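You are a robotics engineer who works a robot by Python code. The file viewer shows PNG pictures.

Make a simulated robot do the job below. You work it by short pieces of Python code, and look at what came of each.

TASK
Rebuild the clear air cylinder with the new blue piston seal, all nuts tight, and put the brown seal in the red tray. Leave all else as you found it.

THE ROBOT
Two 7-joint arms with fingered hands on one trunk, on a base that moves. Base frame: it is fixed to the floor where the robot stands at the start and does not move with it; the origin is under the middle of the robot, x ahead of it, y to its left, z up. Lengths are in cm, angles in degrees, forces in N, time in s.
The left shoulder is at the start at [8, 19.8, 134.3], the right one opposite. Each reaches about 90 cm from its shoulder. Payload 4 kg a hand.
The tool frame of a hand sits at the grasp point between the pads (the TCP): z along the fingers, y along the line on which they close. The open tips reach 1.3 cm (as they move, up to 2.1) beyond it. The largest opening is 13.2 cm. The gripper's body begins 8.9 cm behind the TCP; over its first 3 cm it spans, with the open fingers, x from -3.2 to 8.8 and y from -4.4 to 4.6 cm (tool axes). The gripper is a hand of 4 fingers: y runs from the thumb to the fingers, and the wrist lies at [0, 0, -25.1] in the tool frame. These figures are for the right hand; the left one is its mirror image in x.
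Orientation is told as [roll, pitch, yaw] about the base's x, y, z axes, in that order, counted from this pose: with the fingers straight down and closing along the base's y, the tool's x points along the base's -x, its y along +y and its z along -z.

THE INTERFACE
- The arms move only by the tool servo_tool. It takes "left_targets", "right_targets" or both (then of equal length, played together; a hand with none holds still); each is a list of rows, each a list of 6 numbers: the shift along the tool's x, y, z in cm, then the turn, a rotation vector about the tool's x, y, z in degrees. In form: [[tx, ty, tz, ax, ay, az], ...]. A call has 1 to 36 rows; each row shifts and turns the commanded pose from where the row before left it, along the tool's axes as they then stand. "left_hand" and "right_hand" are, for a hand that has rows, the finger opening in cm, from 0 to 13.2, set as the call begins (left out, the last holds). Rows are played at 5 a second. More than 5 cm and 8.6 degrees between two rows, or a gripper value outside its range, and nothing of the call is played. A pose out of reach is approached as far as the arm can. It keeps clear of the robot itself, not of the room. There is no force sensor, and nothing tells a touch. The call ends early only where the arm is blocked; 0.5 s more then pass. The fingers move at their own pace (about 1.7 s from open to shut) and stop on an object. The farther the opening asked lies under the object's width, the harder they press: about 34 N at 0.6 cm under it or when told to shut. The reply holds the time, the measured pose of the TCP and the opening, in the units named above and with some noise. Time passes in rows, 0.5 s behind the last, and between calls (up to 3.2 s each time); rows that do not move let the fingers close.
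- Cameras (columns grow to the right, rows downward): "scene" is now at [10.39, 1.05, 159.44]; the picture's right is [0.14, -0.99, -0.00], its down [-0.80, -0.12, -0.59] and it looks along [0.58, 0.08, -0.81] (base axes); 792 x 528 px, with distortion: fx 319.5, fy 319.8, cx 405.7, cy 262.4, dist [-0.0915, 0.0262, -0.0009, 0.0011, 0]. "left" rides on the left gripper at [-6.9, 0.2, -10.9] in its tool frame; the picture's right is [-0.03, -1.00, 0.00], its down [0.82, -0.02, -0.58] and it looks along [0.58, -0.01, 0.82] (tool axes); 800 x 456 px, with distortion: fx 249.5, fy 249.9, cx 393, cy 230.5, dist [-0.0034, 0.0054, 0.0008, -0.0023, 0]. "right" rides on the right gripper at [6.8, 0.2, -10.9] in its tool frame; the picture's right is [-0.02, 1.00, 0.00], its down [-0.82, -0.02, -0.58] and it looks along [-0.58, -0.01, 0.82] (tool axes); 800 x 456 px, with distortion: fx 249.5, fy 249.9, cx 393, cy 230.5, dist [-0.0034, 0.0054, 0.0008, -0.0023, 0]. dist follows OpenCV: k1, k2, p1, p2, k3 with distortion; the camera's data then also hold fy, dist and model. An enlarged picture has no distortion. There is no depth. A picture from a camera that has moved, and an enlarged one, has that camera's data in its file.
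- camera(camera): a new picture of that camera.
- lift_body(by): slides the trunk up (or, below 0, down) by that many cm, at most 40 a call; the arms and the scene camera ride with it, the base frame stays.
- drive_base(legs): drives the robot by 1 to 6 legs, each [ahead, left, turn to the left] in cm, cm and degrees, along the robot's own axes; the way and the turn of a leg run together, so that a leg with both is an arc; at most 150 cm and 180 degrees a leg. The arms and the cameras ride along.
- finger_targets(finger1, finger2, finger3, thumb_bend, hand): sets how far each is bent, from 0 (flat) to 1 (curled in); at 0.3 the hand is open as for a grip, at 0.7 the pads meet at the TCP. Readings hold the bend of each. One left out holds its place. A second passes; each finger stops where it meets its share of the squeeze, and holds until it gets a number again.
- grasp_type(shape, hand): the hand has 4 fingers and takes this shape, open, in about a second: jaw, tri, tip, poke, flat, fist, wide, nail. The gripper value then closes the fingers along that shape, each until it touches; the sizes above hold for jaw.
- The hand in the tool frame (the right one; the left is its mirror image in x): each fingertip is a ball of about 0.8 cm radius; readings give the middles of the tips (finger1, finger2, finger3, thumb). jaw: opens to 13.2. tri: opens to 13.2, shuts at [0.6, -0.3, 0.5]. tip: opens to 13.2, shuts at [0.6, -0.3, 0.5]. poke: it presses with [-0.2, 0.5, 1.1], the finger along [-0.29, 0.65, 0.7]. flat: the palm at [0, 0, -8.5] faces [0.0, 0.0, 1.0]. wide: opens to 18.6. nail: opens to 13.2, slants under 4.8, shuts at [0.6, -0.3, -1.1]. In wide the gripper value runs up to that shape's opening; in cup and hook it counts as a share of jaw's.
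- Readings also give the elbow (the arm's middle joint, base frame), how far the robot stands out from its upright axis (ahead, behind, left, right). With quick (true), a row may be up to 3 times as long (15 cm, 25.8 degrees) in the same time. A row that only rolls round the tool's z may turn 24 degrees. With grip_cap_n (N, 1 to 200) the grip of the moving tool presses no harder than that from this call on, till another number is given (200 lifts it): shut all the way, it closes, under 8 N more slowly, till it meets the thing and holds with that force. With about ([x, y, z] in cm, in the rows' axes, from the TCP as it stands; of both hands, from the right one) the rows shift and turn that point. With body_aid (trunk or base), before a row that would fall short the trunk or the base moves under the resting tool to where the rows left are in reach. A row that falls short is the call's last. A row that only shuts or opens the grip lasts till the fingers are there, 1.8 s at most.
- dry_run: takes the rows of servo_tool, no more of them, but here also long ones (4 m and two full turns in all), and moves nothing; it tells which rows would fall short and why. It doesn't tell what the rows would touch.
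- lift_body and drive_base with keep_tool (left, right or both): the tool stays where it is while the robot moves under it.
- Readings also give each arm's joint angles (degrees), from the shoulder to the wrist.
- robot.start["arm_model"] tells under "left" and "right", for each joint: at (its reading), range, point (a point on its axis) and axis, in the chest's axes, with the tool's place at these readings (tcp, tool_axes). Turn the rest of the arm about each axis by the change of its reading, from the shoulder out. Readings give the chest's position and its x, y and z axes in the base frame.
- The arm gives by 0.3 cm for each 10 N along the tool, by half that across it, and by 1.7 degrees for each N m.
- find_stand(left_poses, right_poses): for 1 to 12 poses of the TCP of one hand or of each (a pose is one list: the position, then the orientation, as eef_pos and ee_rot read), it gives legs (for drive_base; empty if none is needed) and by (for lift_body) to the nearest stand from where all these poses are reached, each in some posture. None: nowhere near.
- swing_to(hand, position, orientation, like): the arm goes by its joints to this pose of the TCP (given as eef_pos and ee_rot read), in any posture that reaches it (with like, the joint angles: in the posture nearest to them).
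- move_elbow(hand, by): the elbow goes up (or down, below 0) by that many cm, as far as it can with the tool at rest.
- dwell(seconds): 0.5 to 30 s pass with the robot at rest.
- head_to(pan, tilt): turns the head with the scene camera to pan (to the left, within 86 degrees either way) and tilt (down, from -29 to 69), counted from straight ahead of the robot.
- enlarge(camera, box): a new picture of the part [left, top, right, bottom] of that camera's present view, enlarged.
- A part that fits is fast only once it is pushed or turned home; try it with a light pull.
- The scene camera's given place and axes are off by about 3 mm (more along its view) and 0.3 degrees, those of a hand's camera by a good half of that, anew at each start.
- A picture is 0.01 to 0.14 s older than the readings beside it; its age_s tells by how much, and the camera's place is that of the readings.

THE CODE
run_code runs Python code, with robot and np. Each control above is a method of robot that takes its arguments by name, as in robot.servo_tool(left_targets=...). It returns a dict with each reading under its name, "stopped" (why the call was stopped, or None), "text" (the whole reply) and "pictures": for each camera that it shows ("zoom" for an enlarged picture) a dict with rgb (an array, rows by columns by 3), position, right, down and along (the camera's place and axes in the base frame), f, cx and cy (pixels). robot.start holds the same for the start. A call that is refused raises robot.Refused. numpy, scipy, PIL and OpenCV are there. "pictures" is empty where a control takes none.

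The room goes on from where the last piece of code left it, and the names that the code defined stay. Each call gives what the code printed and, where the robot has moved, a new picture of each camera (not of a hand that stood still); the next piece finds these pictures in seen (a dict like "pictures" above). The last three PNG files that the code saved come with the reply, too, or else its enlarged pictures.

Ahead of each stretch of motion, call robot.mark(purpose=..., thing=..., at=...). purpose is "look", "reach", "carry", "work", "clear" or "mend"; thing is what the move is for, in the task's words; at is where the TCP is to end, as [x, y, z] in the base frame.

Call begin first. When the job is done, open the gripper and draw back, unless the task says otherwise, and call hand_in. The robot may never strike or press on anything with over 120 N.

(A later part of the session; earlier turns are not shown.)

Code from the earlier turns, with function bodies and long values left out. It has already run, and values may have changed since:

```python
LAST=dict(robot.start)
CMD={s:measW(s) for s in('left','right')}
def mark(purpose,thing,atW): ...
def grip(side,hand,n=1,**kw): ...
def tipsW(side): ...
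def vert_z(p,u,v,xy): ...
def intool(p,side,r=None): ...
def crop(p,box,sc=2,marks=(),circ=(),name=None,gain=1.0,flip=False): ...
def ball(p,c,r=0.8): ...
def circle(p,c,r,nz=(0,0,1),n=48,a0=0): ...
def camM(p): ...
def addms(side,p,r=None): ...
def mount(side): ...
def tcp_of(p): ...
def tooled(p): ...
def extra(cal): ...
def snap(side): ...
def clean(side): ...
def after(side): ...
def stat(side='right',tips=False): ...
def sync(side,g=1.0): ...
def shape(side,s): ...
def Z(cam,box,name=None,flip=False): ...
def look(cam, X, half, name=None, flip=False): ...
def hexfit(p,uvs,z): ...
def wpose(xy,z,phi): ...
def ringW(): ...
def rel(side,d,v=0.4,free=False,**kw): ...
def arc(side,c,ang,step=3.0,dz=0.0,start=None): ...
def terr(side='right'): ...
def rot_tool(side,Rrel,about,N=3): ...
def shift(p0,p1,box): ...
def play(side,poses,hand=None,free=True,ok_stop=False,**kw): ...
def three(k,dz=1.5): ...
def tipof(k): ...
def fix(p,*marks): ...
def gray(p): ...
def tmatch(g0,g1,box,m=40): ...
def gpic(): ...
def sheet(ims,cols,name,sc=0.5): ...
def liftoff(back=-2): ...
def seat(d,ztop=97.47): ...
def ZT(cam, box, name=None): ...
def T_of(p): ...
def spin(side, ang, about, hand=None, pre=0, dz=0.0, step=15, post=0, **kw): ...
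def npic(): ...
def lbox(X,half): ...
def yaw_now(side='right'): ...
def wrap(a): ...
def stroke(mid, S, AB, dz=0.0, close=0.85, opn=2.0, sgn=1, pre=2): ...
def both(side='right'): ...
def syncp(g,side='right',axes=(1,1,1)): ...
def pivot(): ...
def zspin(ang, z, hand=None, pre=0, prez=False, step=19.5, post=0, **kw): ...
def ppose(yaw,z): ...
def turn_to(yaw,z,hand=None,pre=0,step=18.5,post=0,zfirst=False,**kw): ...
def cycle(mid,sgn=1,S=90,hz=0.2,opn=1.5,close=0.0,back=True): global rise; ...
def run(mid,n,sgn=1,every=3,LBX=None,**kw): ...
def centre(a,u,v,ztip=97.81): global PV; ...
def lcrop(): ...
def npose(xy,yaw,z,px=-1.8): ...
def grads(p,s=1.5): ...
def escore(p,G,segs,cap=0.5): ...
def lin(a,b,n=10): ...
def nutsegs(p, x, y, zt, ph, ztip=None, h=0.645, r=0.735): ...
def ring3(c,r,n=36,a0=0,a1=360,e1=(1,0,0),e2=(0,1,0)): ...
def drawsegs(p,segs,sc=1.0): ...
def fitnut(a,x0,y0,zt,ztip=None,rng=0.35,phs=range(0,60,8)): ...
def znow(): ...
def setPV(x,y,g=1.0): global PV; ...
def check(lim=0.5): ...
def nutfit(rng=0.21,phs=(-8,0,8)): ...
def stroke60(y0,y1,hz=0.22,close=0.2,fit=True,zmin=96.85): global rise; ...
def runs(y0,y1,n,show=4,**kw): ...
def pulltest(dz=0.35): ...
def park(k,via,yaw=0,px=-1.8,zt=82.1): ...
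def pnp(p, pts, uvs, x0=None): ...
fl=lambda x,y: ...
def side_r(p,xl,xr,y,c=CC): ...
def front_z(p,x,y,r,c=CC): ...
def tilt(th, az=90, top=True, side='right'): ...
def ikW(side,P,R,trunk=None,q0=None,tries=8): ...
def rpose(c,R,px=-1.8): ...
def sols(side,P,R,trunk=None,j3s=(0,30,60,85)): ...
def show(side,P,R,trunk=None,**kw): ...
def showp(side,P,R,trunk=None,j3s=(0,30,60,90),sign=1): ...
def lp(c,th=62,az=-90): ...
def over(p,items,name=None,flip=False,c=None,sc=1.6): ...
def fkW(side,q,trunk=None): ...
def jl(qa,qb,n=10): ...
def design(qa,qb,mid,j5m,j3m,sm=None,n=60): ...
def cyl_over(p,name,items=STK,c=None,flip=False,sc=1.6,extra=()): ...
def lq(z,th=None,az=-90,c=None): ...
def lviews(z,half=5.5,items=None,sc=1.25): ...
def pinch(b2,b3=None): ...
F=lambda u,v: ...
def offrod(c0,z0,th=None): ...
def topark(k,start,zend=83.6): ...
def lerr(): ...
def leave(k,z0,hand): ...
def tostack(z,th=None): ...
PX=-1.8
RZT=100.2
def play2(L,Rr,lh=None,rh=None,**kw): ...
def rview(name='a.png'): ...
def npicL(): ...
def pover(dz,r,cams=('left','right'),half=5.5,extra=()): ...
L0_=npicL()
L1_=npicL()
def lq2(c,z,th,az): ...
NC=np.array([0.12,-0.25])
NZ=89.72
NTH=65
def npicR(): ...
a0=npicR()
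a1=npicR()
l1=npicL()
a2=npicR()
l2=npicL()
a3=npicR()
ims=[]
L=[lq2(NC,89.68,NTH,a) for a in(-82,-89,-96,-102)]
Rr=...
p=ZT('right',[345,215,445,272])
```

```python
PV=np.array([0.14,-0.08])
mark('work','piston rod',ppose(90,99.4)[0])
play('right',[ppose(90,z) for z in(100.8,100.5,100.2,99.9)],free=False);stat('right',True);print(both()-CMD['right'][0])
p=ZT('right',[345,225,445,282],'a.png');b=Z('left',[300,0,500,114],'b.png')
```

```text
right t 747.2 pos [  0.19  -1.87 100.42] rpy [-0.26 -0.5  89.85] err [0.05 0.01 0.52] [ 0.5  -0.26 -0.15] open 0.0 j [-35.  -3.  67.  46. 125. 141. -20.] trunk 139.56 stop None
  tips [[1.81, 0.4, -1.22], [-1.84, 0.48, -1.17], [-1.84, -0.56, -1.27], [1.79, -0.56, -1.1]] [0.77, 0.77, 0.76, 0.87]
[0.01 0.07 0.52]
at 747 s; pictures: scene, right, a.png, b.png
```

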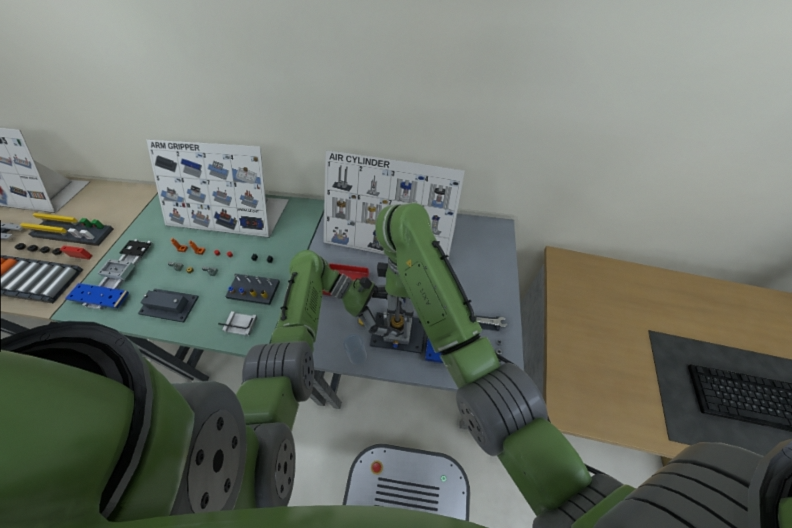

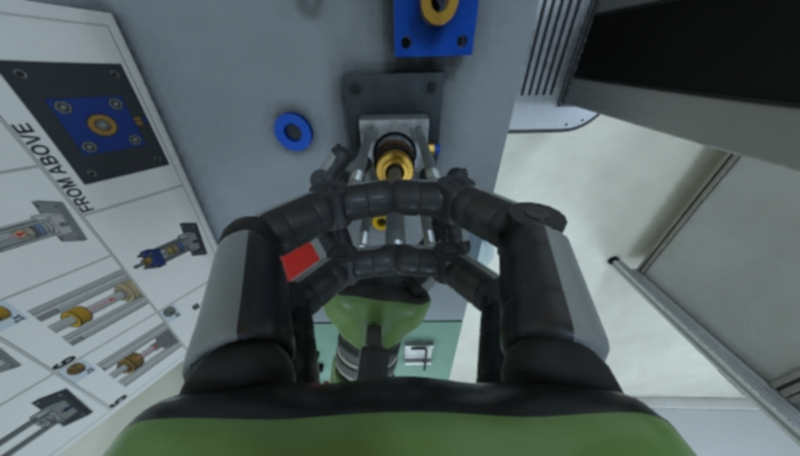

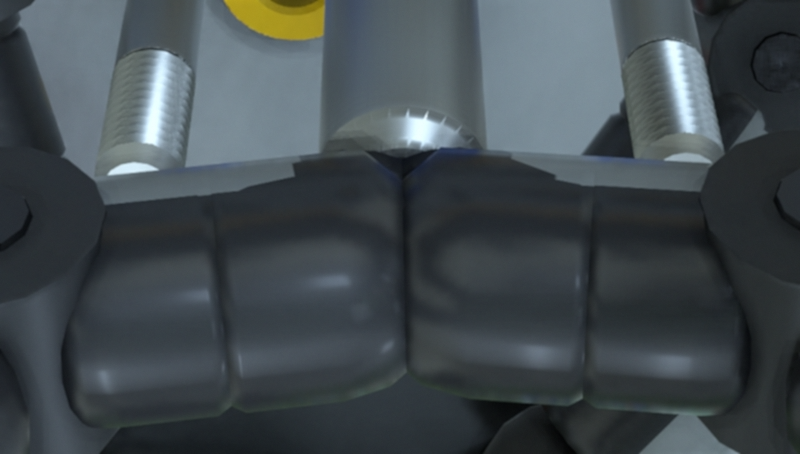

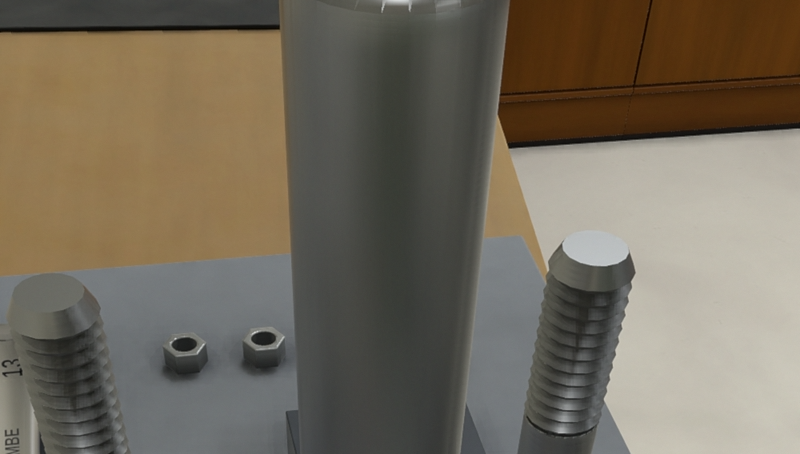

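```python
play('right',[ppose(90,z) for z in(99.65,99.4)],free=False);print(both()-CMD['right'][0])
def npicR(): return Z('right',[360,128,430,172])
def npicL(): return ZT('left',[335,215,455,305])
NZ=89.68
mark('work','brass nut',lq2(NC,NZ,NTH,-78)[0])
a0=npicR();l0=npicL()
pinch(0.645);a1=npicR();l1=npicL()
play('left',[lq2(NC,NZ,NTH,a) for a in(-94,-86,-78)],free=False);stat('left',True)
a2=npicR();l2=npicL()
pinch(0.575);a3=npicR();l3=npicL();print(both()-CMD['right'][0])
sheet([a0['rgb'],a1['rgb'],a2['rgb'],a3['rgb']],2,'a.png',0.9);sheet([l0['rgb'],l1['rgb'],l2['rgb'],l3['rgb']],2,'b.png',0.9)
```

```text
[0.06 0.14 0.93]
tips [[1.8, 2.35, 0.67], [1.82, -2.0, 0.64]] [0.48, 0.6, 0.63, 0.48] 7.49 None
left t 750.3 pos [ 0.29 -0.63 91.72] rpy [ -0.14 -65.05 -78.27] err [ 0.13 -0.2   0.14] [-0.06  0.05 -0.39] open 7.49 j [  17.  -22.   52.   49.  100. -110.   24.] trunk 139.54 stop None
  tips [[-1.75, 4.5, 0.56], [1.74, 2.03, 0.64], [1.78, -2.14, 0.66], [-1.74, -4.5, 0.48]] [0.48, 0.62, 0.62, 0.48]
tips [[1.8, 3.04, 0.69], [1.81, -3.04, 0.61]] [0.48, 0.57, 0.57, 0.48] 7.49 None
[-0.    0.16  0.84]
at 752 s; pictures: scene, right, left, a.png, b.png
```

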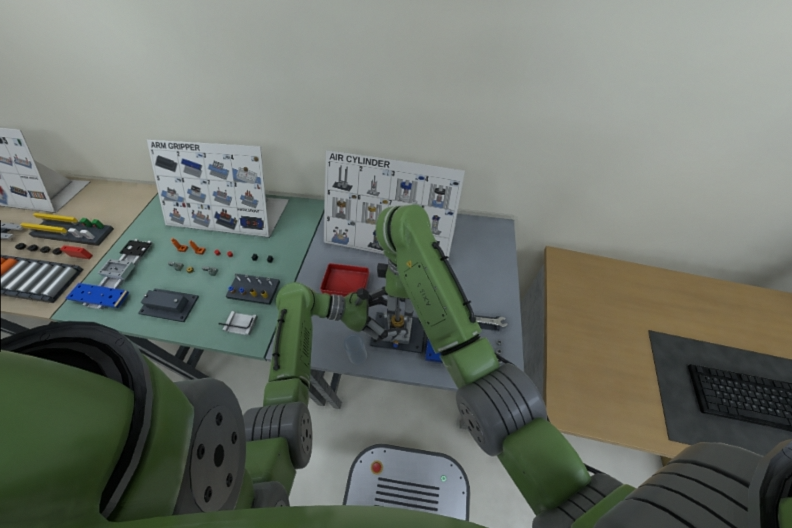

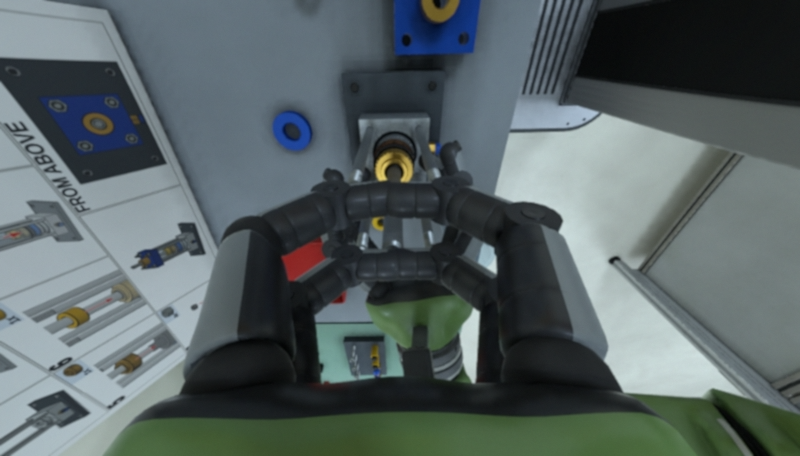

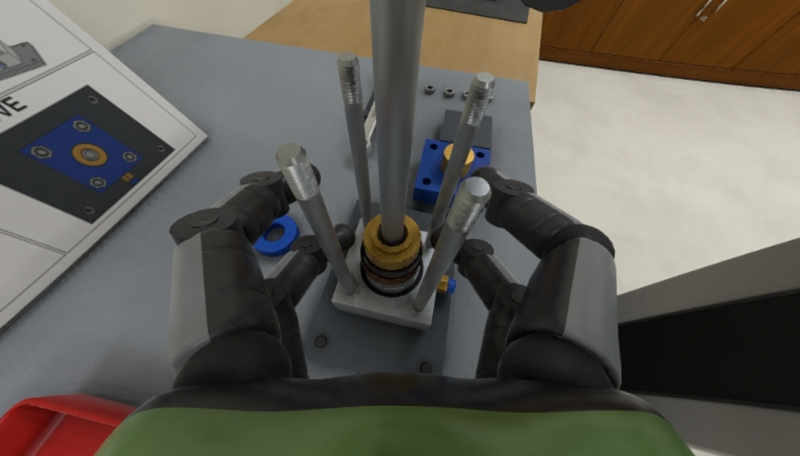

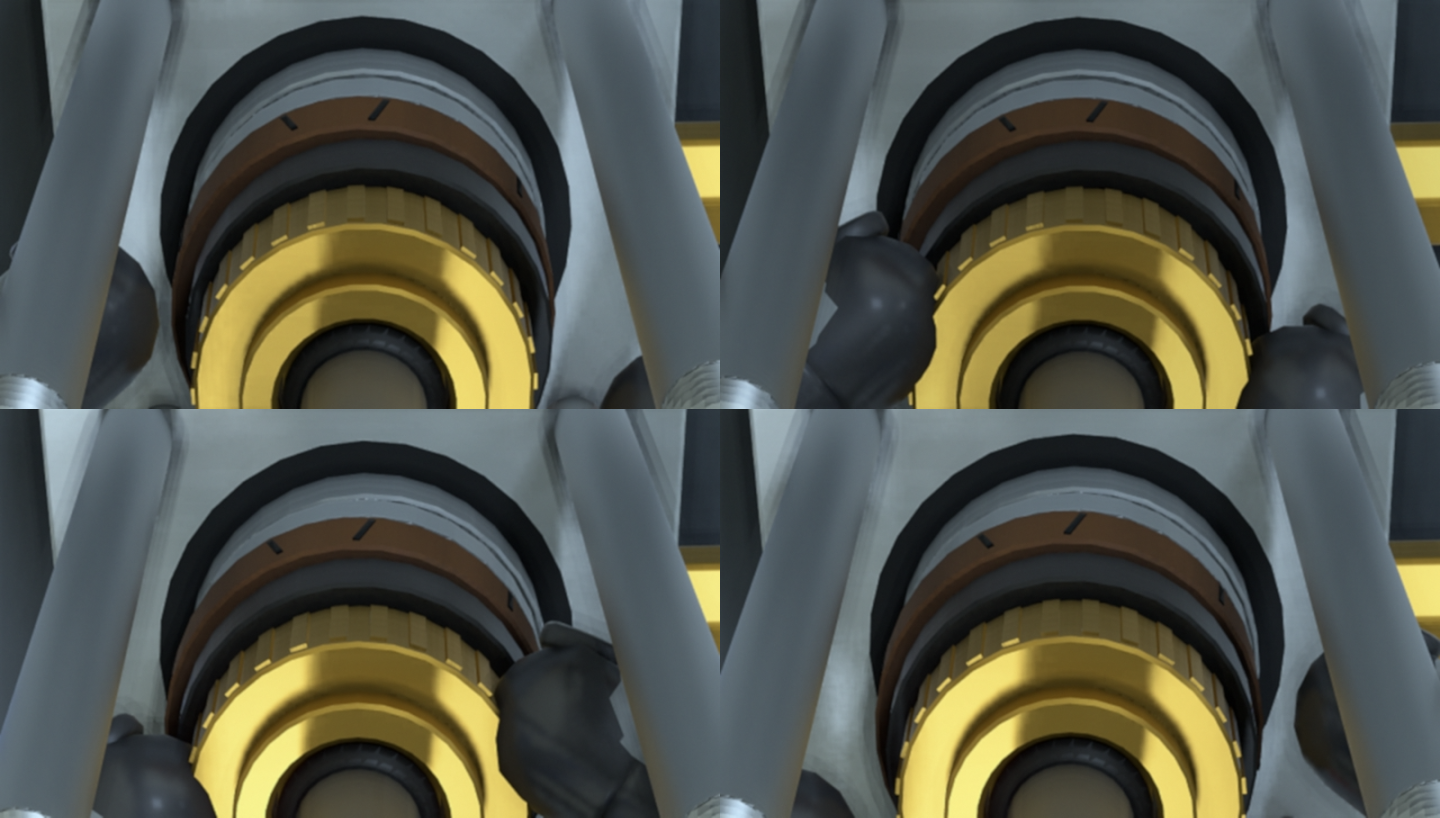

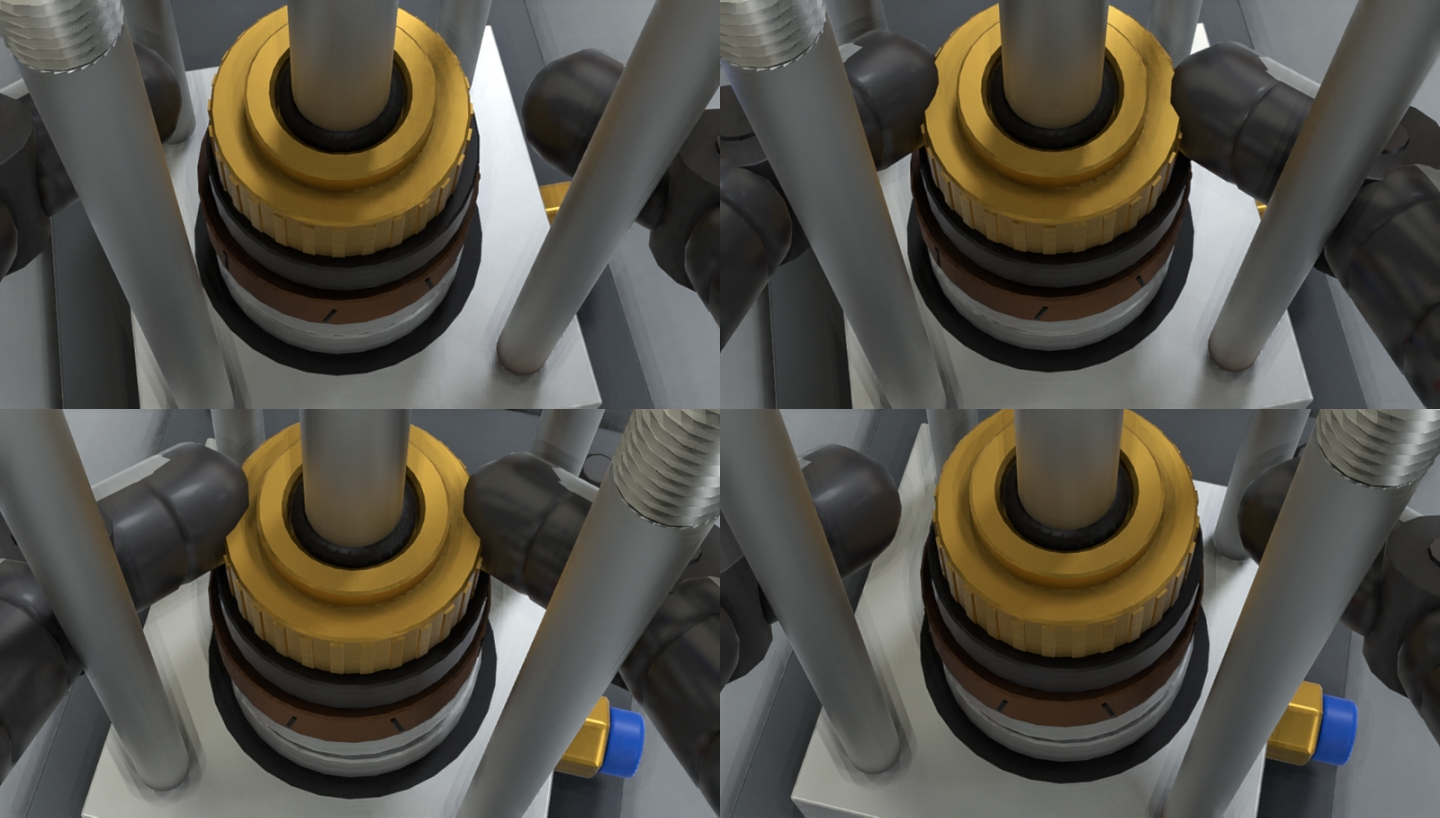

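```python
NC=np.array([0.1,-0.2])
play('left',[lq2(NC,NZ,NTH,a) for a in(-86,-94,-102)],free=False)
pinch(0.645);a1=npicR();l1=npicL()
play('left',[lq2(NC,NZ,NTH,a) for a in(-94,)],free=False);stat('left',True);a2=npicR();l2=npicL()
play('left',[lq2(NC,NZ,NTH,a) for a in(-86,-78)],free=False);stat('left',True);a3=npicR();l3=npicL()
pinch(0.575);a4=npicR();l4=npicL();print(both()-CMD['right'][0])
sheet([a1['rgb'],a2['rgb'],a3['rgb'],a4['rgb']],2,'a.png',0.9);sheet([l1['rgb'],l2['rgb'],l3['rgb'],l4['rgb']],2,'b.png',0.9)
```

```text
tips [[1.78, 2.33, 0.72], [1.79, -2.2, 0.55]] [0.48, 0.61, 0.61, 0.48] 7.49 None
left t 754.9 pos [-0.01 -0.38 91.61] rpy [ -0.42 -64.9  -93.78] err [-0.09  0.    0.03] [ 0.11  0.17 -0.16] open 7.49 j [  15.   -6.   48.   35.  105. -127.   25.] trunk 139.65 stop None
  tips [[-1.75, 4.5, 0.56], [1.78, 2.33, 0.72], [1.82, -2.11, 0.72], [-1.74, -4.5, 0.48]] [0.48, 0.61, 0.62, 0.48]
left t 755.7 pos [ 0.18 -0.43 91.66] rpy [ -0.18 -65.13 -78.11] err [ 0.04 -0.04  0.09] [-0.14  0.05 -0.28] open 7.49 j [  17.  -22.   53.   48.  100. -110.   24.] trunk 139.66 stop None
  tips [[-1.75, 4.5, 0.56], [1.82, 2.3, 0.59], [1.82, -2.11, 0.72], [-1.74, -4.5, 0.48]] [0.48, 0.6, 0.62, 0.48]
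tips [[1.81, 2.98, 0.62], [1.82, -3.0, 0.57]] [0.48, 0.56, 0.57, 0.48] 7.51 None
[-0.02  0.11  0.89]
at 757 s; pictures: scene, a.png, b.png
```

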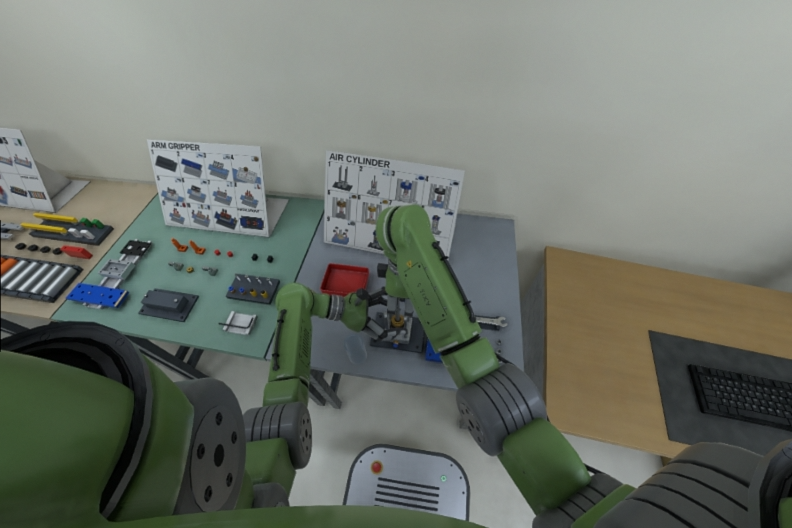

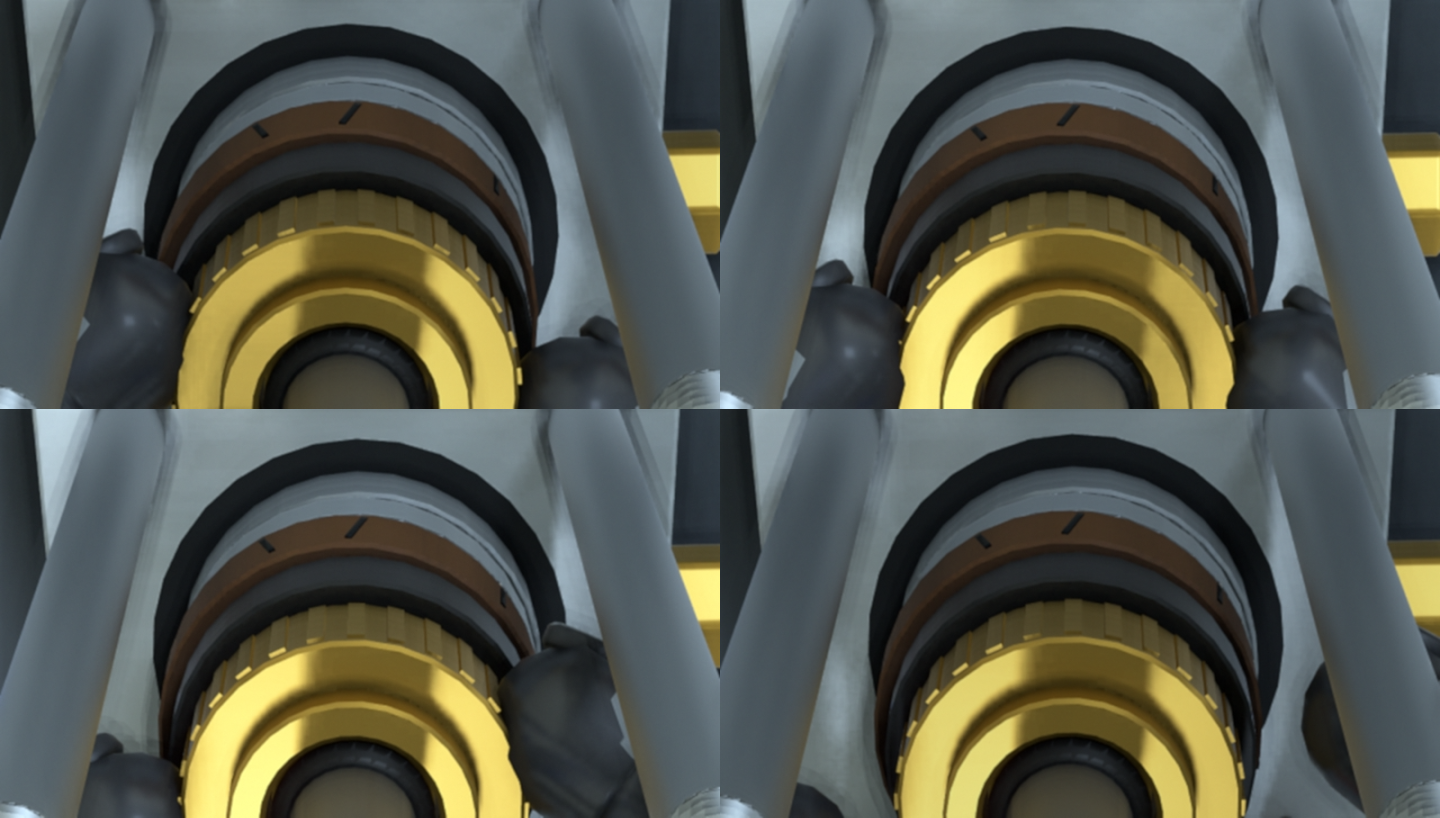

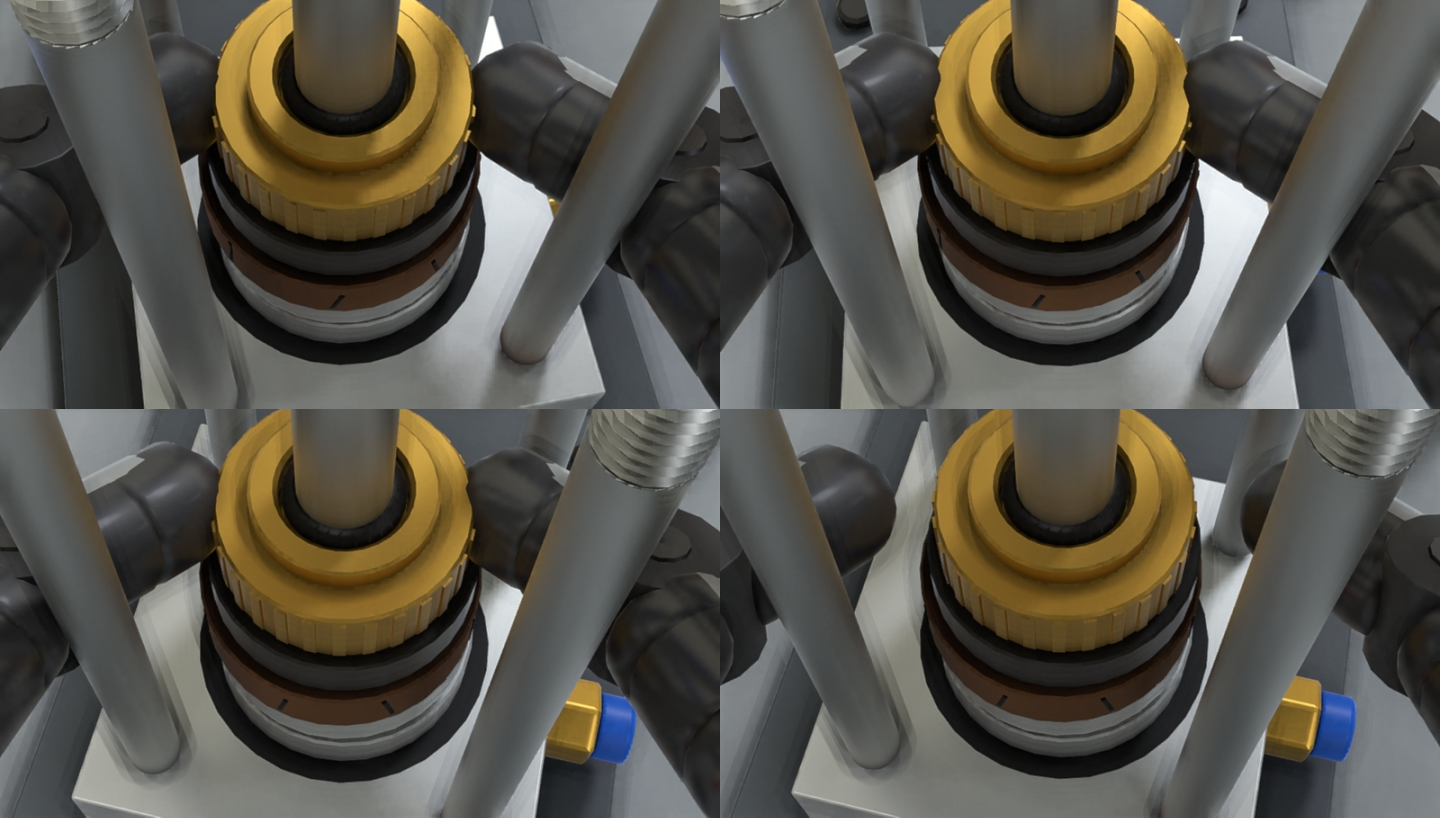

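```python
PV=np.array([0.14,-0.12])
mark('reach','piston rod',ppose(170,RZT)[0])
NC=np.array([0.12,-0.22]);NZ=89.7
play2([lq2(NC,NZ,65+10*s,-78-12*s) for s in(.25,.6,.85,1)],[ppose(90,z) for z in(100.0,100.7,101.3,101.7)],grip_cap_n=28)
shape('right','jaw')
Rr=[ppose(a,z) for a,z in((90,101.7),(90,101.5),(90,101.0),(92,100.5),(98,100.2),(112,100.2),(130,100.2),(148,100.2),(162,100.2),(170,100.2))]
play('right',Rr,hand=2.3,free=False,quick=True);stat('right',True);stat('left',True)
pover(0.3,1.68,cams=('left',),extra=[(0.65,1.15)]);rview('c.png')
```

```text
right t 764.0 pos [  1.92  -0.42 100.14] rpy [  0.14  -0.07 170.05] err [ 0.    0.01 -0.06] [-0.13  0.09  0.05] open 2.29 j [-35.   2.  73.  30. 132. 131. -92.] trunk 139.45 stop None
  tips [[1.9, 1.95, 0.46], [-1.85, 1.9, 0.47], [-1.77, -1.93, 0.51], [1.72, -1.95, 0.46]] [0.63, 0.63, 0.63, 0.63]
left t 764.0 pos [ 0.11  0.05 91.63] rpy [  0.17 -75.02 -90.17] err [-0.01  0.13  0.02] [-0.02 -0.04 -0.  ] open 7.51 j [  19.   -4.   43.   31.  114. -127.   20.] trunk 139.45 stop None
  tips [[-1.75, 4.5, 0.56], [1.81, 2.98, 0.62], [1.8, -2.86, 0.47], [-1.74, -4.5, 0.48]] [0.48, 0.56, 0.57, 0.48]
pinch centre [ 0.17 -0.01 89.74]
at 764 s; pictures: scene, right, left, a.png, c.png
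```

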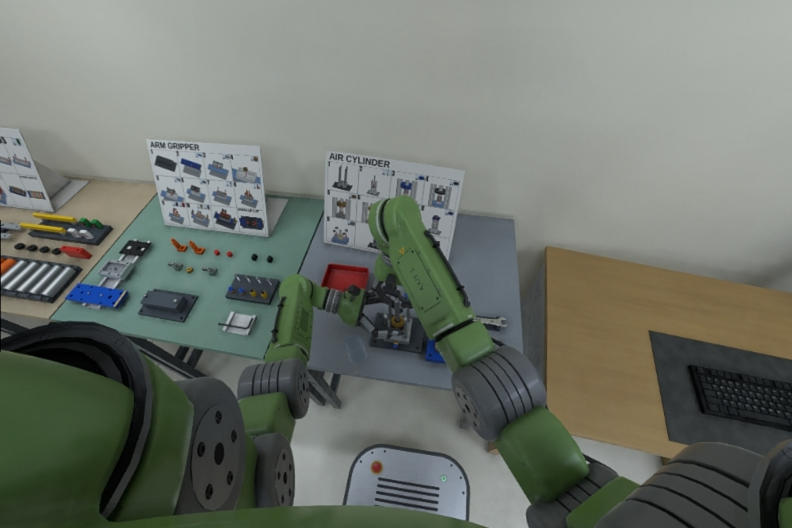

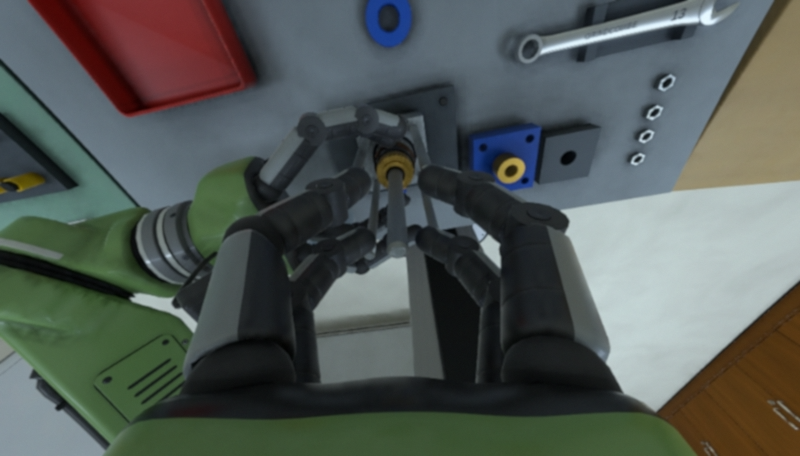

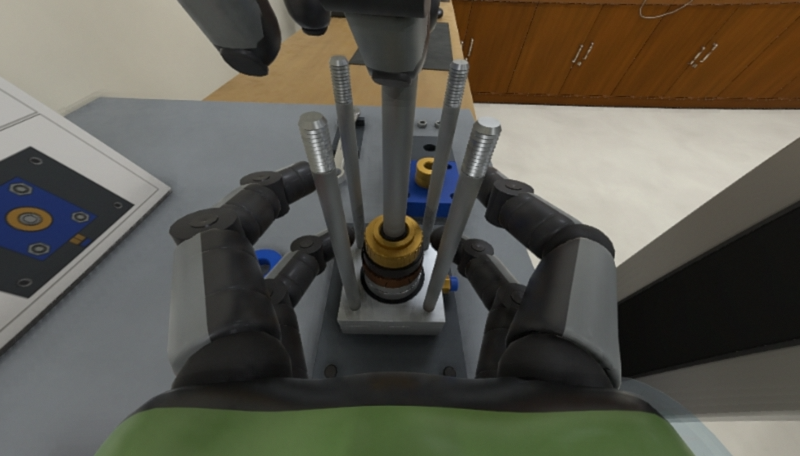

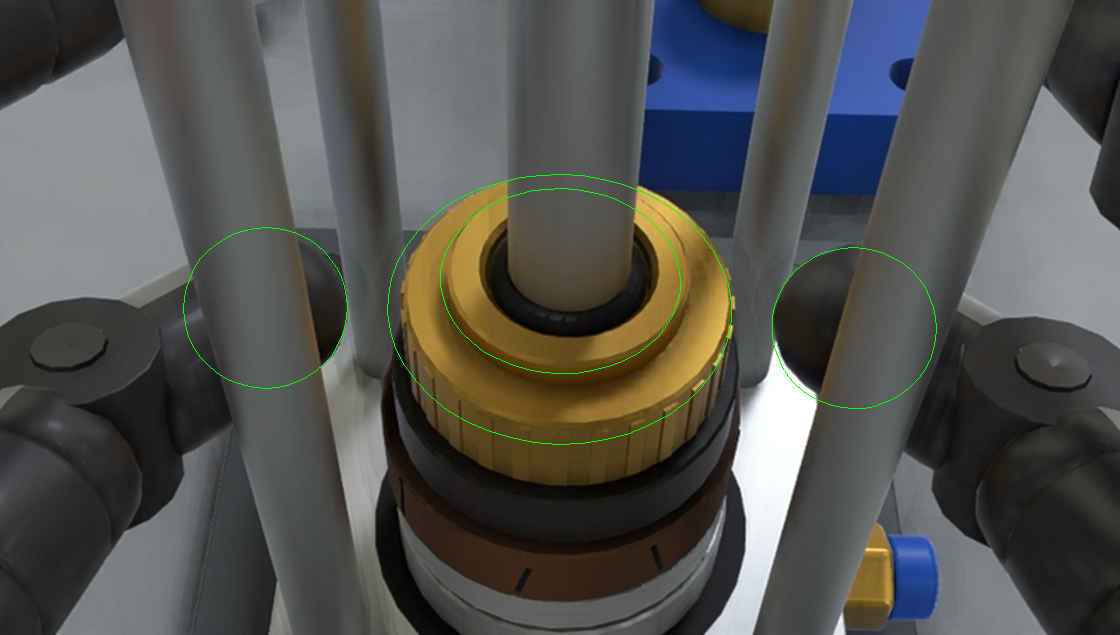

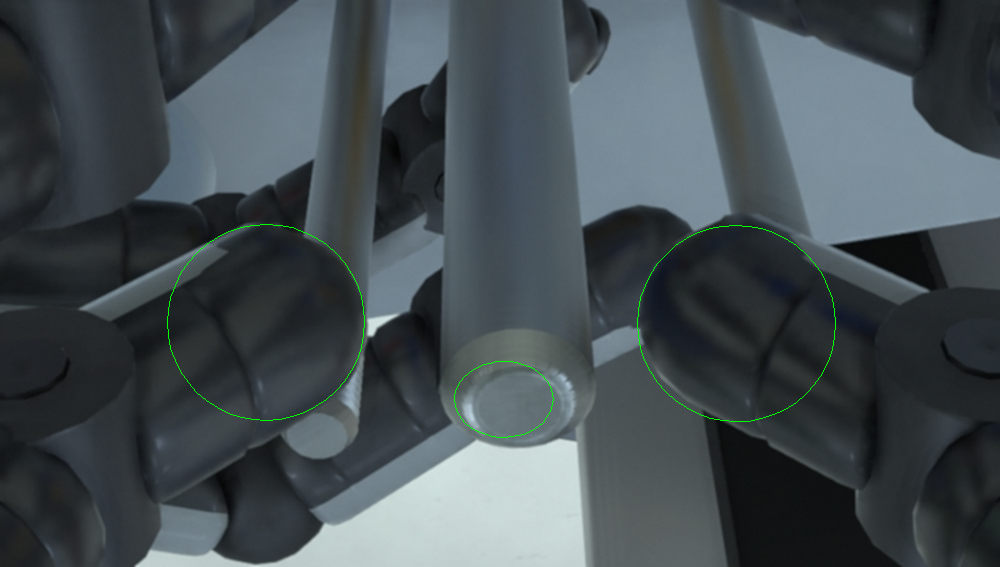

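```python
PV=np.array([0.12,-0.21]);NC=np.array([0.08,-0.25])
def npicL(): return ZT('left',[335,205,455,305])
def spin(y0,y1,z0,z1,hand=0.5,n=None):
    n=n or int(np.ceil(abs(y1-y0)/22))
    ys=[y0,y0,y0]+list(np.linspace(y0,y1,n+1)[1:])
    zs=[CMD['left'][0][2]]*0+[z0-0.06,z0,z0]+list(np.linspace(z0,z1,n+1)[1:])
    play2([lq2(NC,z,75,-90) for z in zs],[ppose(y,RZT) for y in ys],rh=hand,quick=True)
    print('spin',LAST['right_fingertips'][1:3],LAST['left_fingertips'][1:3],lerr(),(both()-CMD['right'][0]).round(2))
mark('work','brass nut',ppose(10,RZT)[0])
pinch(0.625);l0=npicL()
spin(170,10,NZ+0.15,NZ+0.25);l1=npicL();rview('b.png')
grip('right',2.3);l2=npicL();rview('c.png')
sheet([l0['rgb'],l1['rgb'],l2['rgb']],3,'a.png',0.9)
```

```text
tips [[1.75, 2.18, 0.52], [1.79, -2.2, 0.54]] [0.48, 0.61, 0.61, 0.48] 7.51 None
spin [[-1.82, 1.14, 0.46], [-1.76, -1.12, 0.45]] [[1.76, 2.27, 0.49], [1.76, -2.23, 0.64]] [0.02 0.07 0.  ] [-0.03  0.11 -0.12]
at 770 s; pictures: scene, right, b.png, c.png
```

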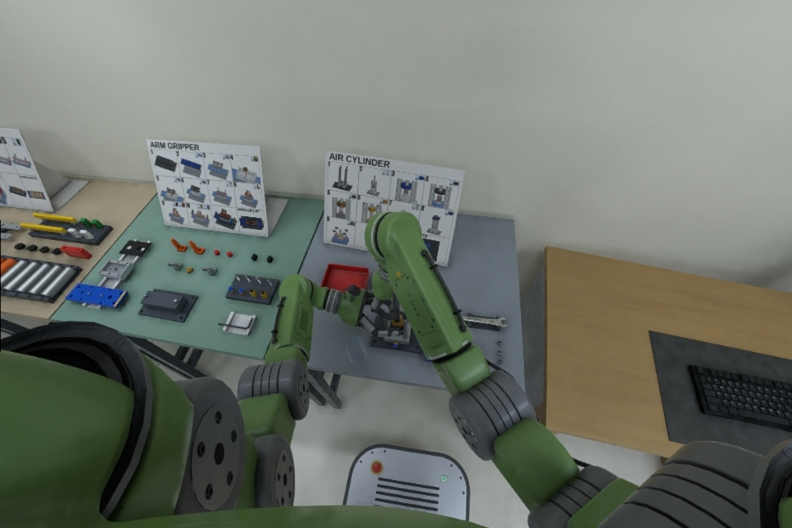

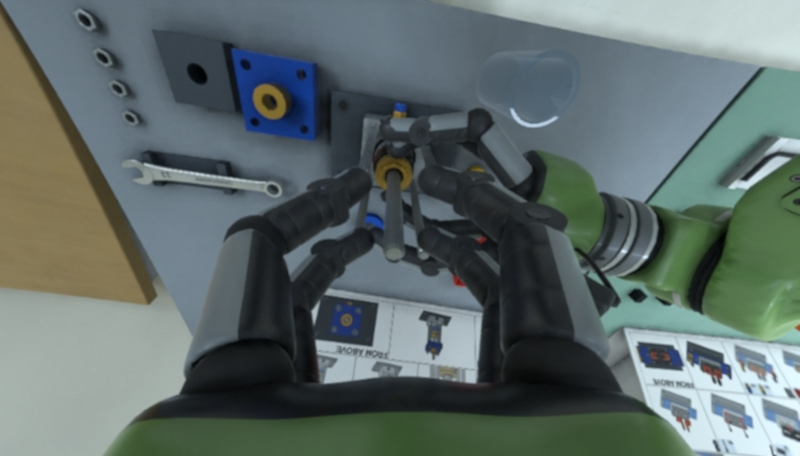

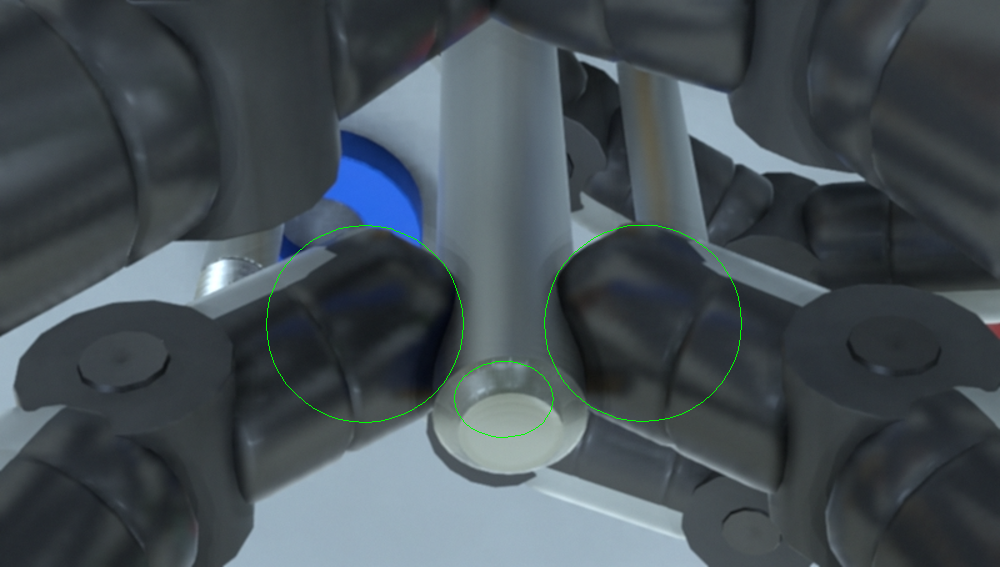

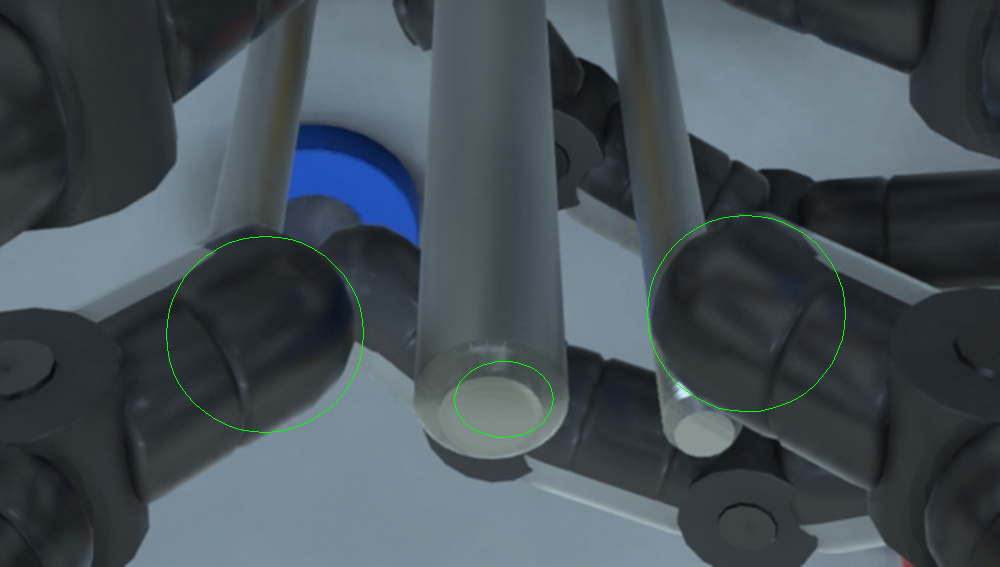

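```python
sheet([l0['rgb'],l1['rgb'],l2['rgb']],2,'d.png',0.9)
```

```text
at 770 s; pictures: d.png
```

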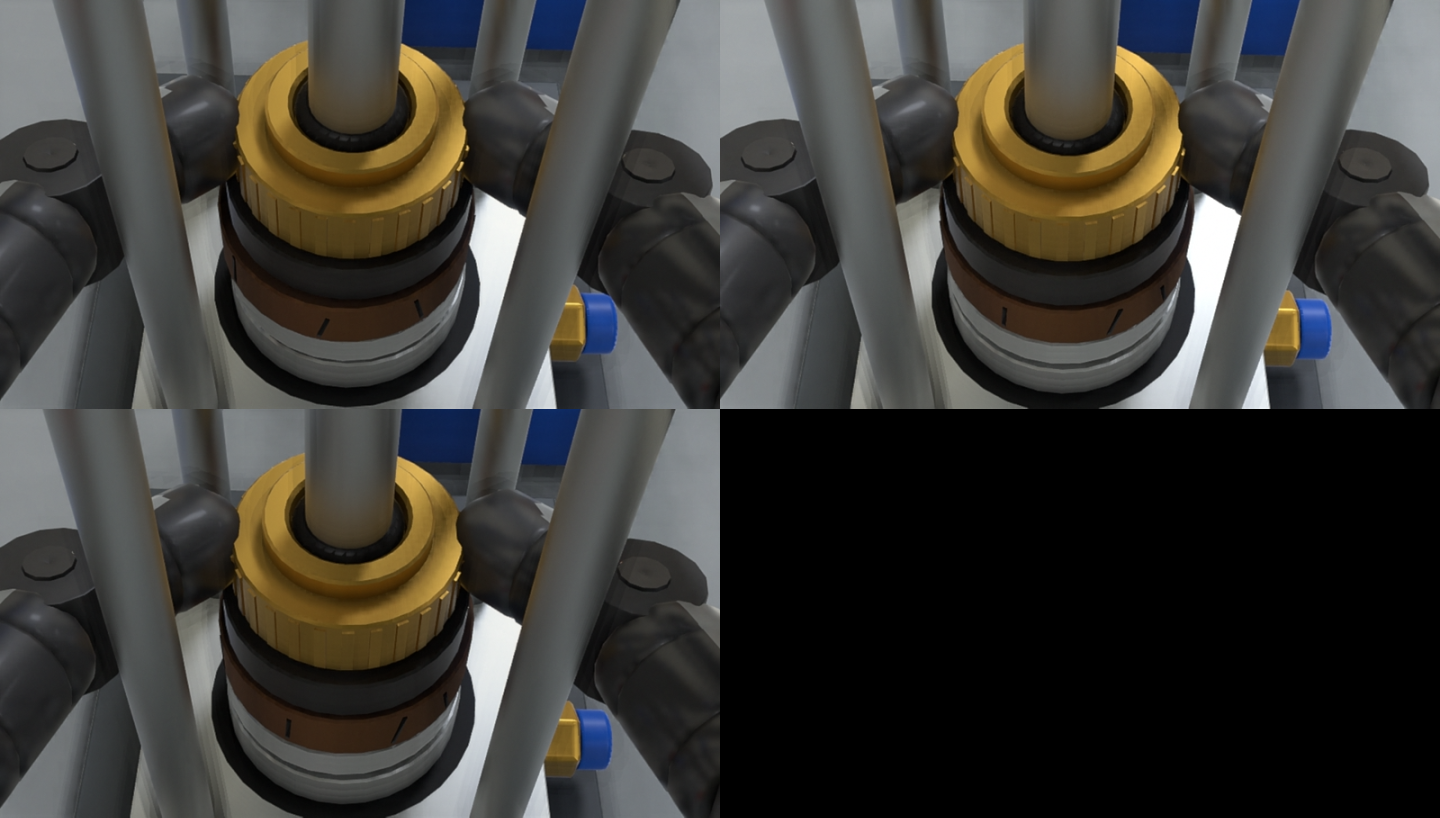

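```python
LZ=NZ+0.25;RZT=100.35
def back(y0,y1,hand=2.3):
    n=int(np.ceil(abs(y1-y0)/23));play('right',[ppose(y0,RZT)]*(1 if hand else 0)+[ppose(y,RZT) for y in np.linspace(y0,y1,n+1)[1:]],hand=hand,free=False,quick=True)
def spin(y0,y1,dz,hand=0.5):
    global LZ
    n=int(np.ceil(abs(y1-y0)/22));ys=[y0]*3+list(np.linspace(y0,y1,n+1)[1:]);zs=[LZ]*3+list(np.linspace(LZ,LZ+dz,n+1)[1:]);LZ+=dz
    play2([lq2(NC,z,75,-90) for z in zs],[ppose(y,RZT) for y in ys],rh=hand,quick=True)
    print('spin',LAST['right_fingertips'][1:3],LAST['left_fingertips'][1:3],lerr(),(both()-CMD['right'][0]).round(2))
def rpic():
    p=ZT('right',[345,212,445,272]);return np.asarray(crop(p,(0,0,p['rgb'].shape[1],p['rgb'].shape[0]),1,circ=[circle(p,(PX,0,CMD['right'][0][2]-100.85),0.38)]))
Ls=[];Rs=[]
for i in range(2):
    back(10,172,None if i==0 else 2.3);Rs.append(rpic())
    spin(172,8,0.06);Ls.append(npicL()['rgb']);Rs.append(rpic())
grip('right',2.3)
sheet(Ls,2,'a.png',1.0);sheet(Rs,2,'b.png',0.6)
```

```text
spin [[-1.72, 1.07, 0.43], [-1.84, -1.09, 0.43]] [[1.76, 2.27, 0.49], [1.76, -2.23, 0.64]] [-0.04 -0.   -0.08] [-0.06  0.03 -0.11]
spin [[-1.82, 1.03, 0.42], [-1.86, -1.02, 0.44]] [[1.76, 2.17, 0.46], [1.76, -2.23, 0.64]] [-0.03 -0.   -0.07] [ 0.   -0.01 -0.11]
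at 782 s; pictures: scene, a.png, b.png
```

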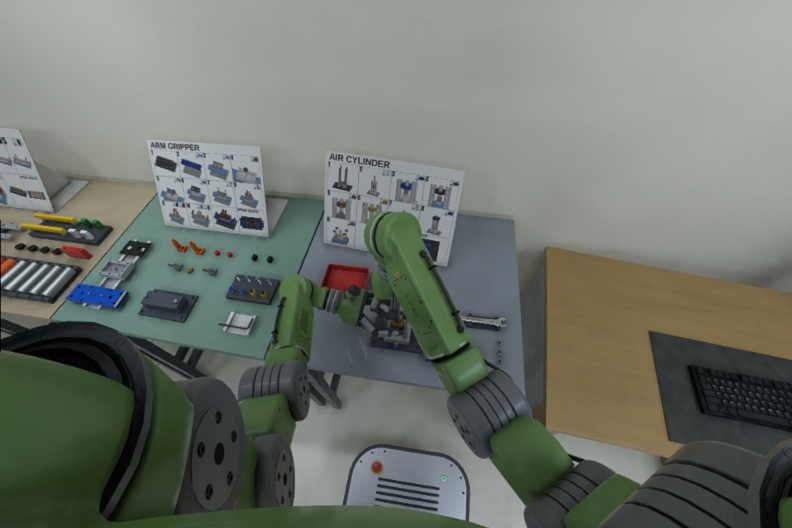

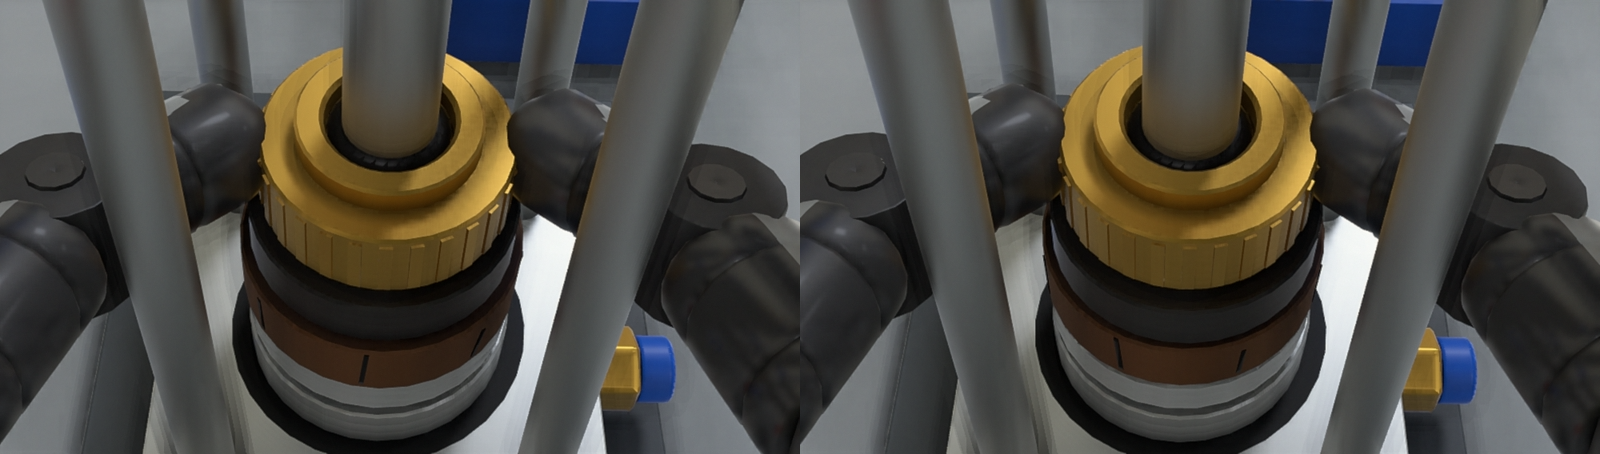

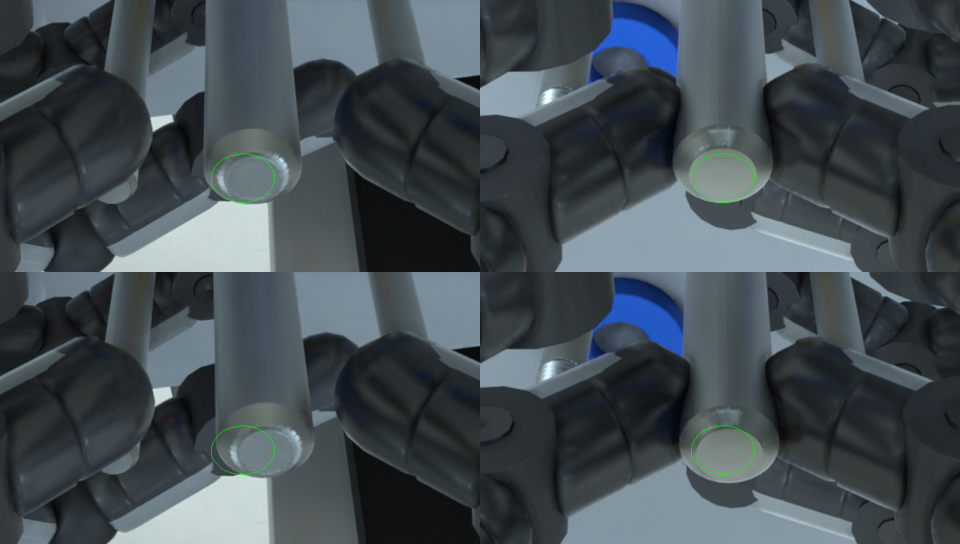

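```python
NC=NC+[0,0.06]
Ls=[];Rs=[]
for i in range(3):
    back(8,172,None if i==0 else 2.3);Rs.append(rpic());Ls.append(npicL()['rgb'])
    spin(172,8,0.06)
Rs.append(rpic());grip('right',2.3);Ls.append(npicL()['rgb'])
sheet(Ls,2,'a.png',0.9);sheet(Rs,2,'b.png',0.6);print(LZ)
```

```text
spin [[-1.79, 1.15, 0.37], [-1.77, -1.14, 0.42]] [[1.76, 2.17, 0.46], [1.76, -2.23, 0.64]] [ 0.   -0.03 -0.04] [-0.06 -0.07  0.02]
spin [[-1.8, 0.96, 0.52], [-1.73, -0.99, 0.54]] [[1.76, 2.23, 0.55], [1.77, -2.44, 0.45]] [-0.06 -0.18 -0.07] [-0.03 -0.13  0.01]
spin [[-1.8, 1.1, 0.52], [-1.81, -1.01, 0.46]] [[1.8, 2.43, 0.61], [1.81, -2.13, 0.7]] [ 0.1  -0.04  0.09] [-0.08 -0.08 -0.06]
90.25000000000001
at 802 s; pictures: scene, left, a.png, b.png
```

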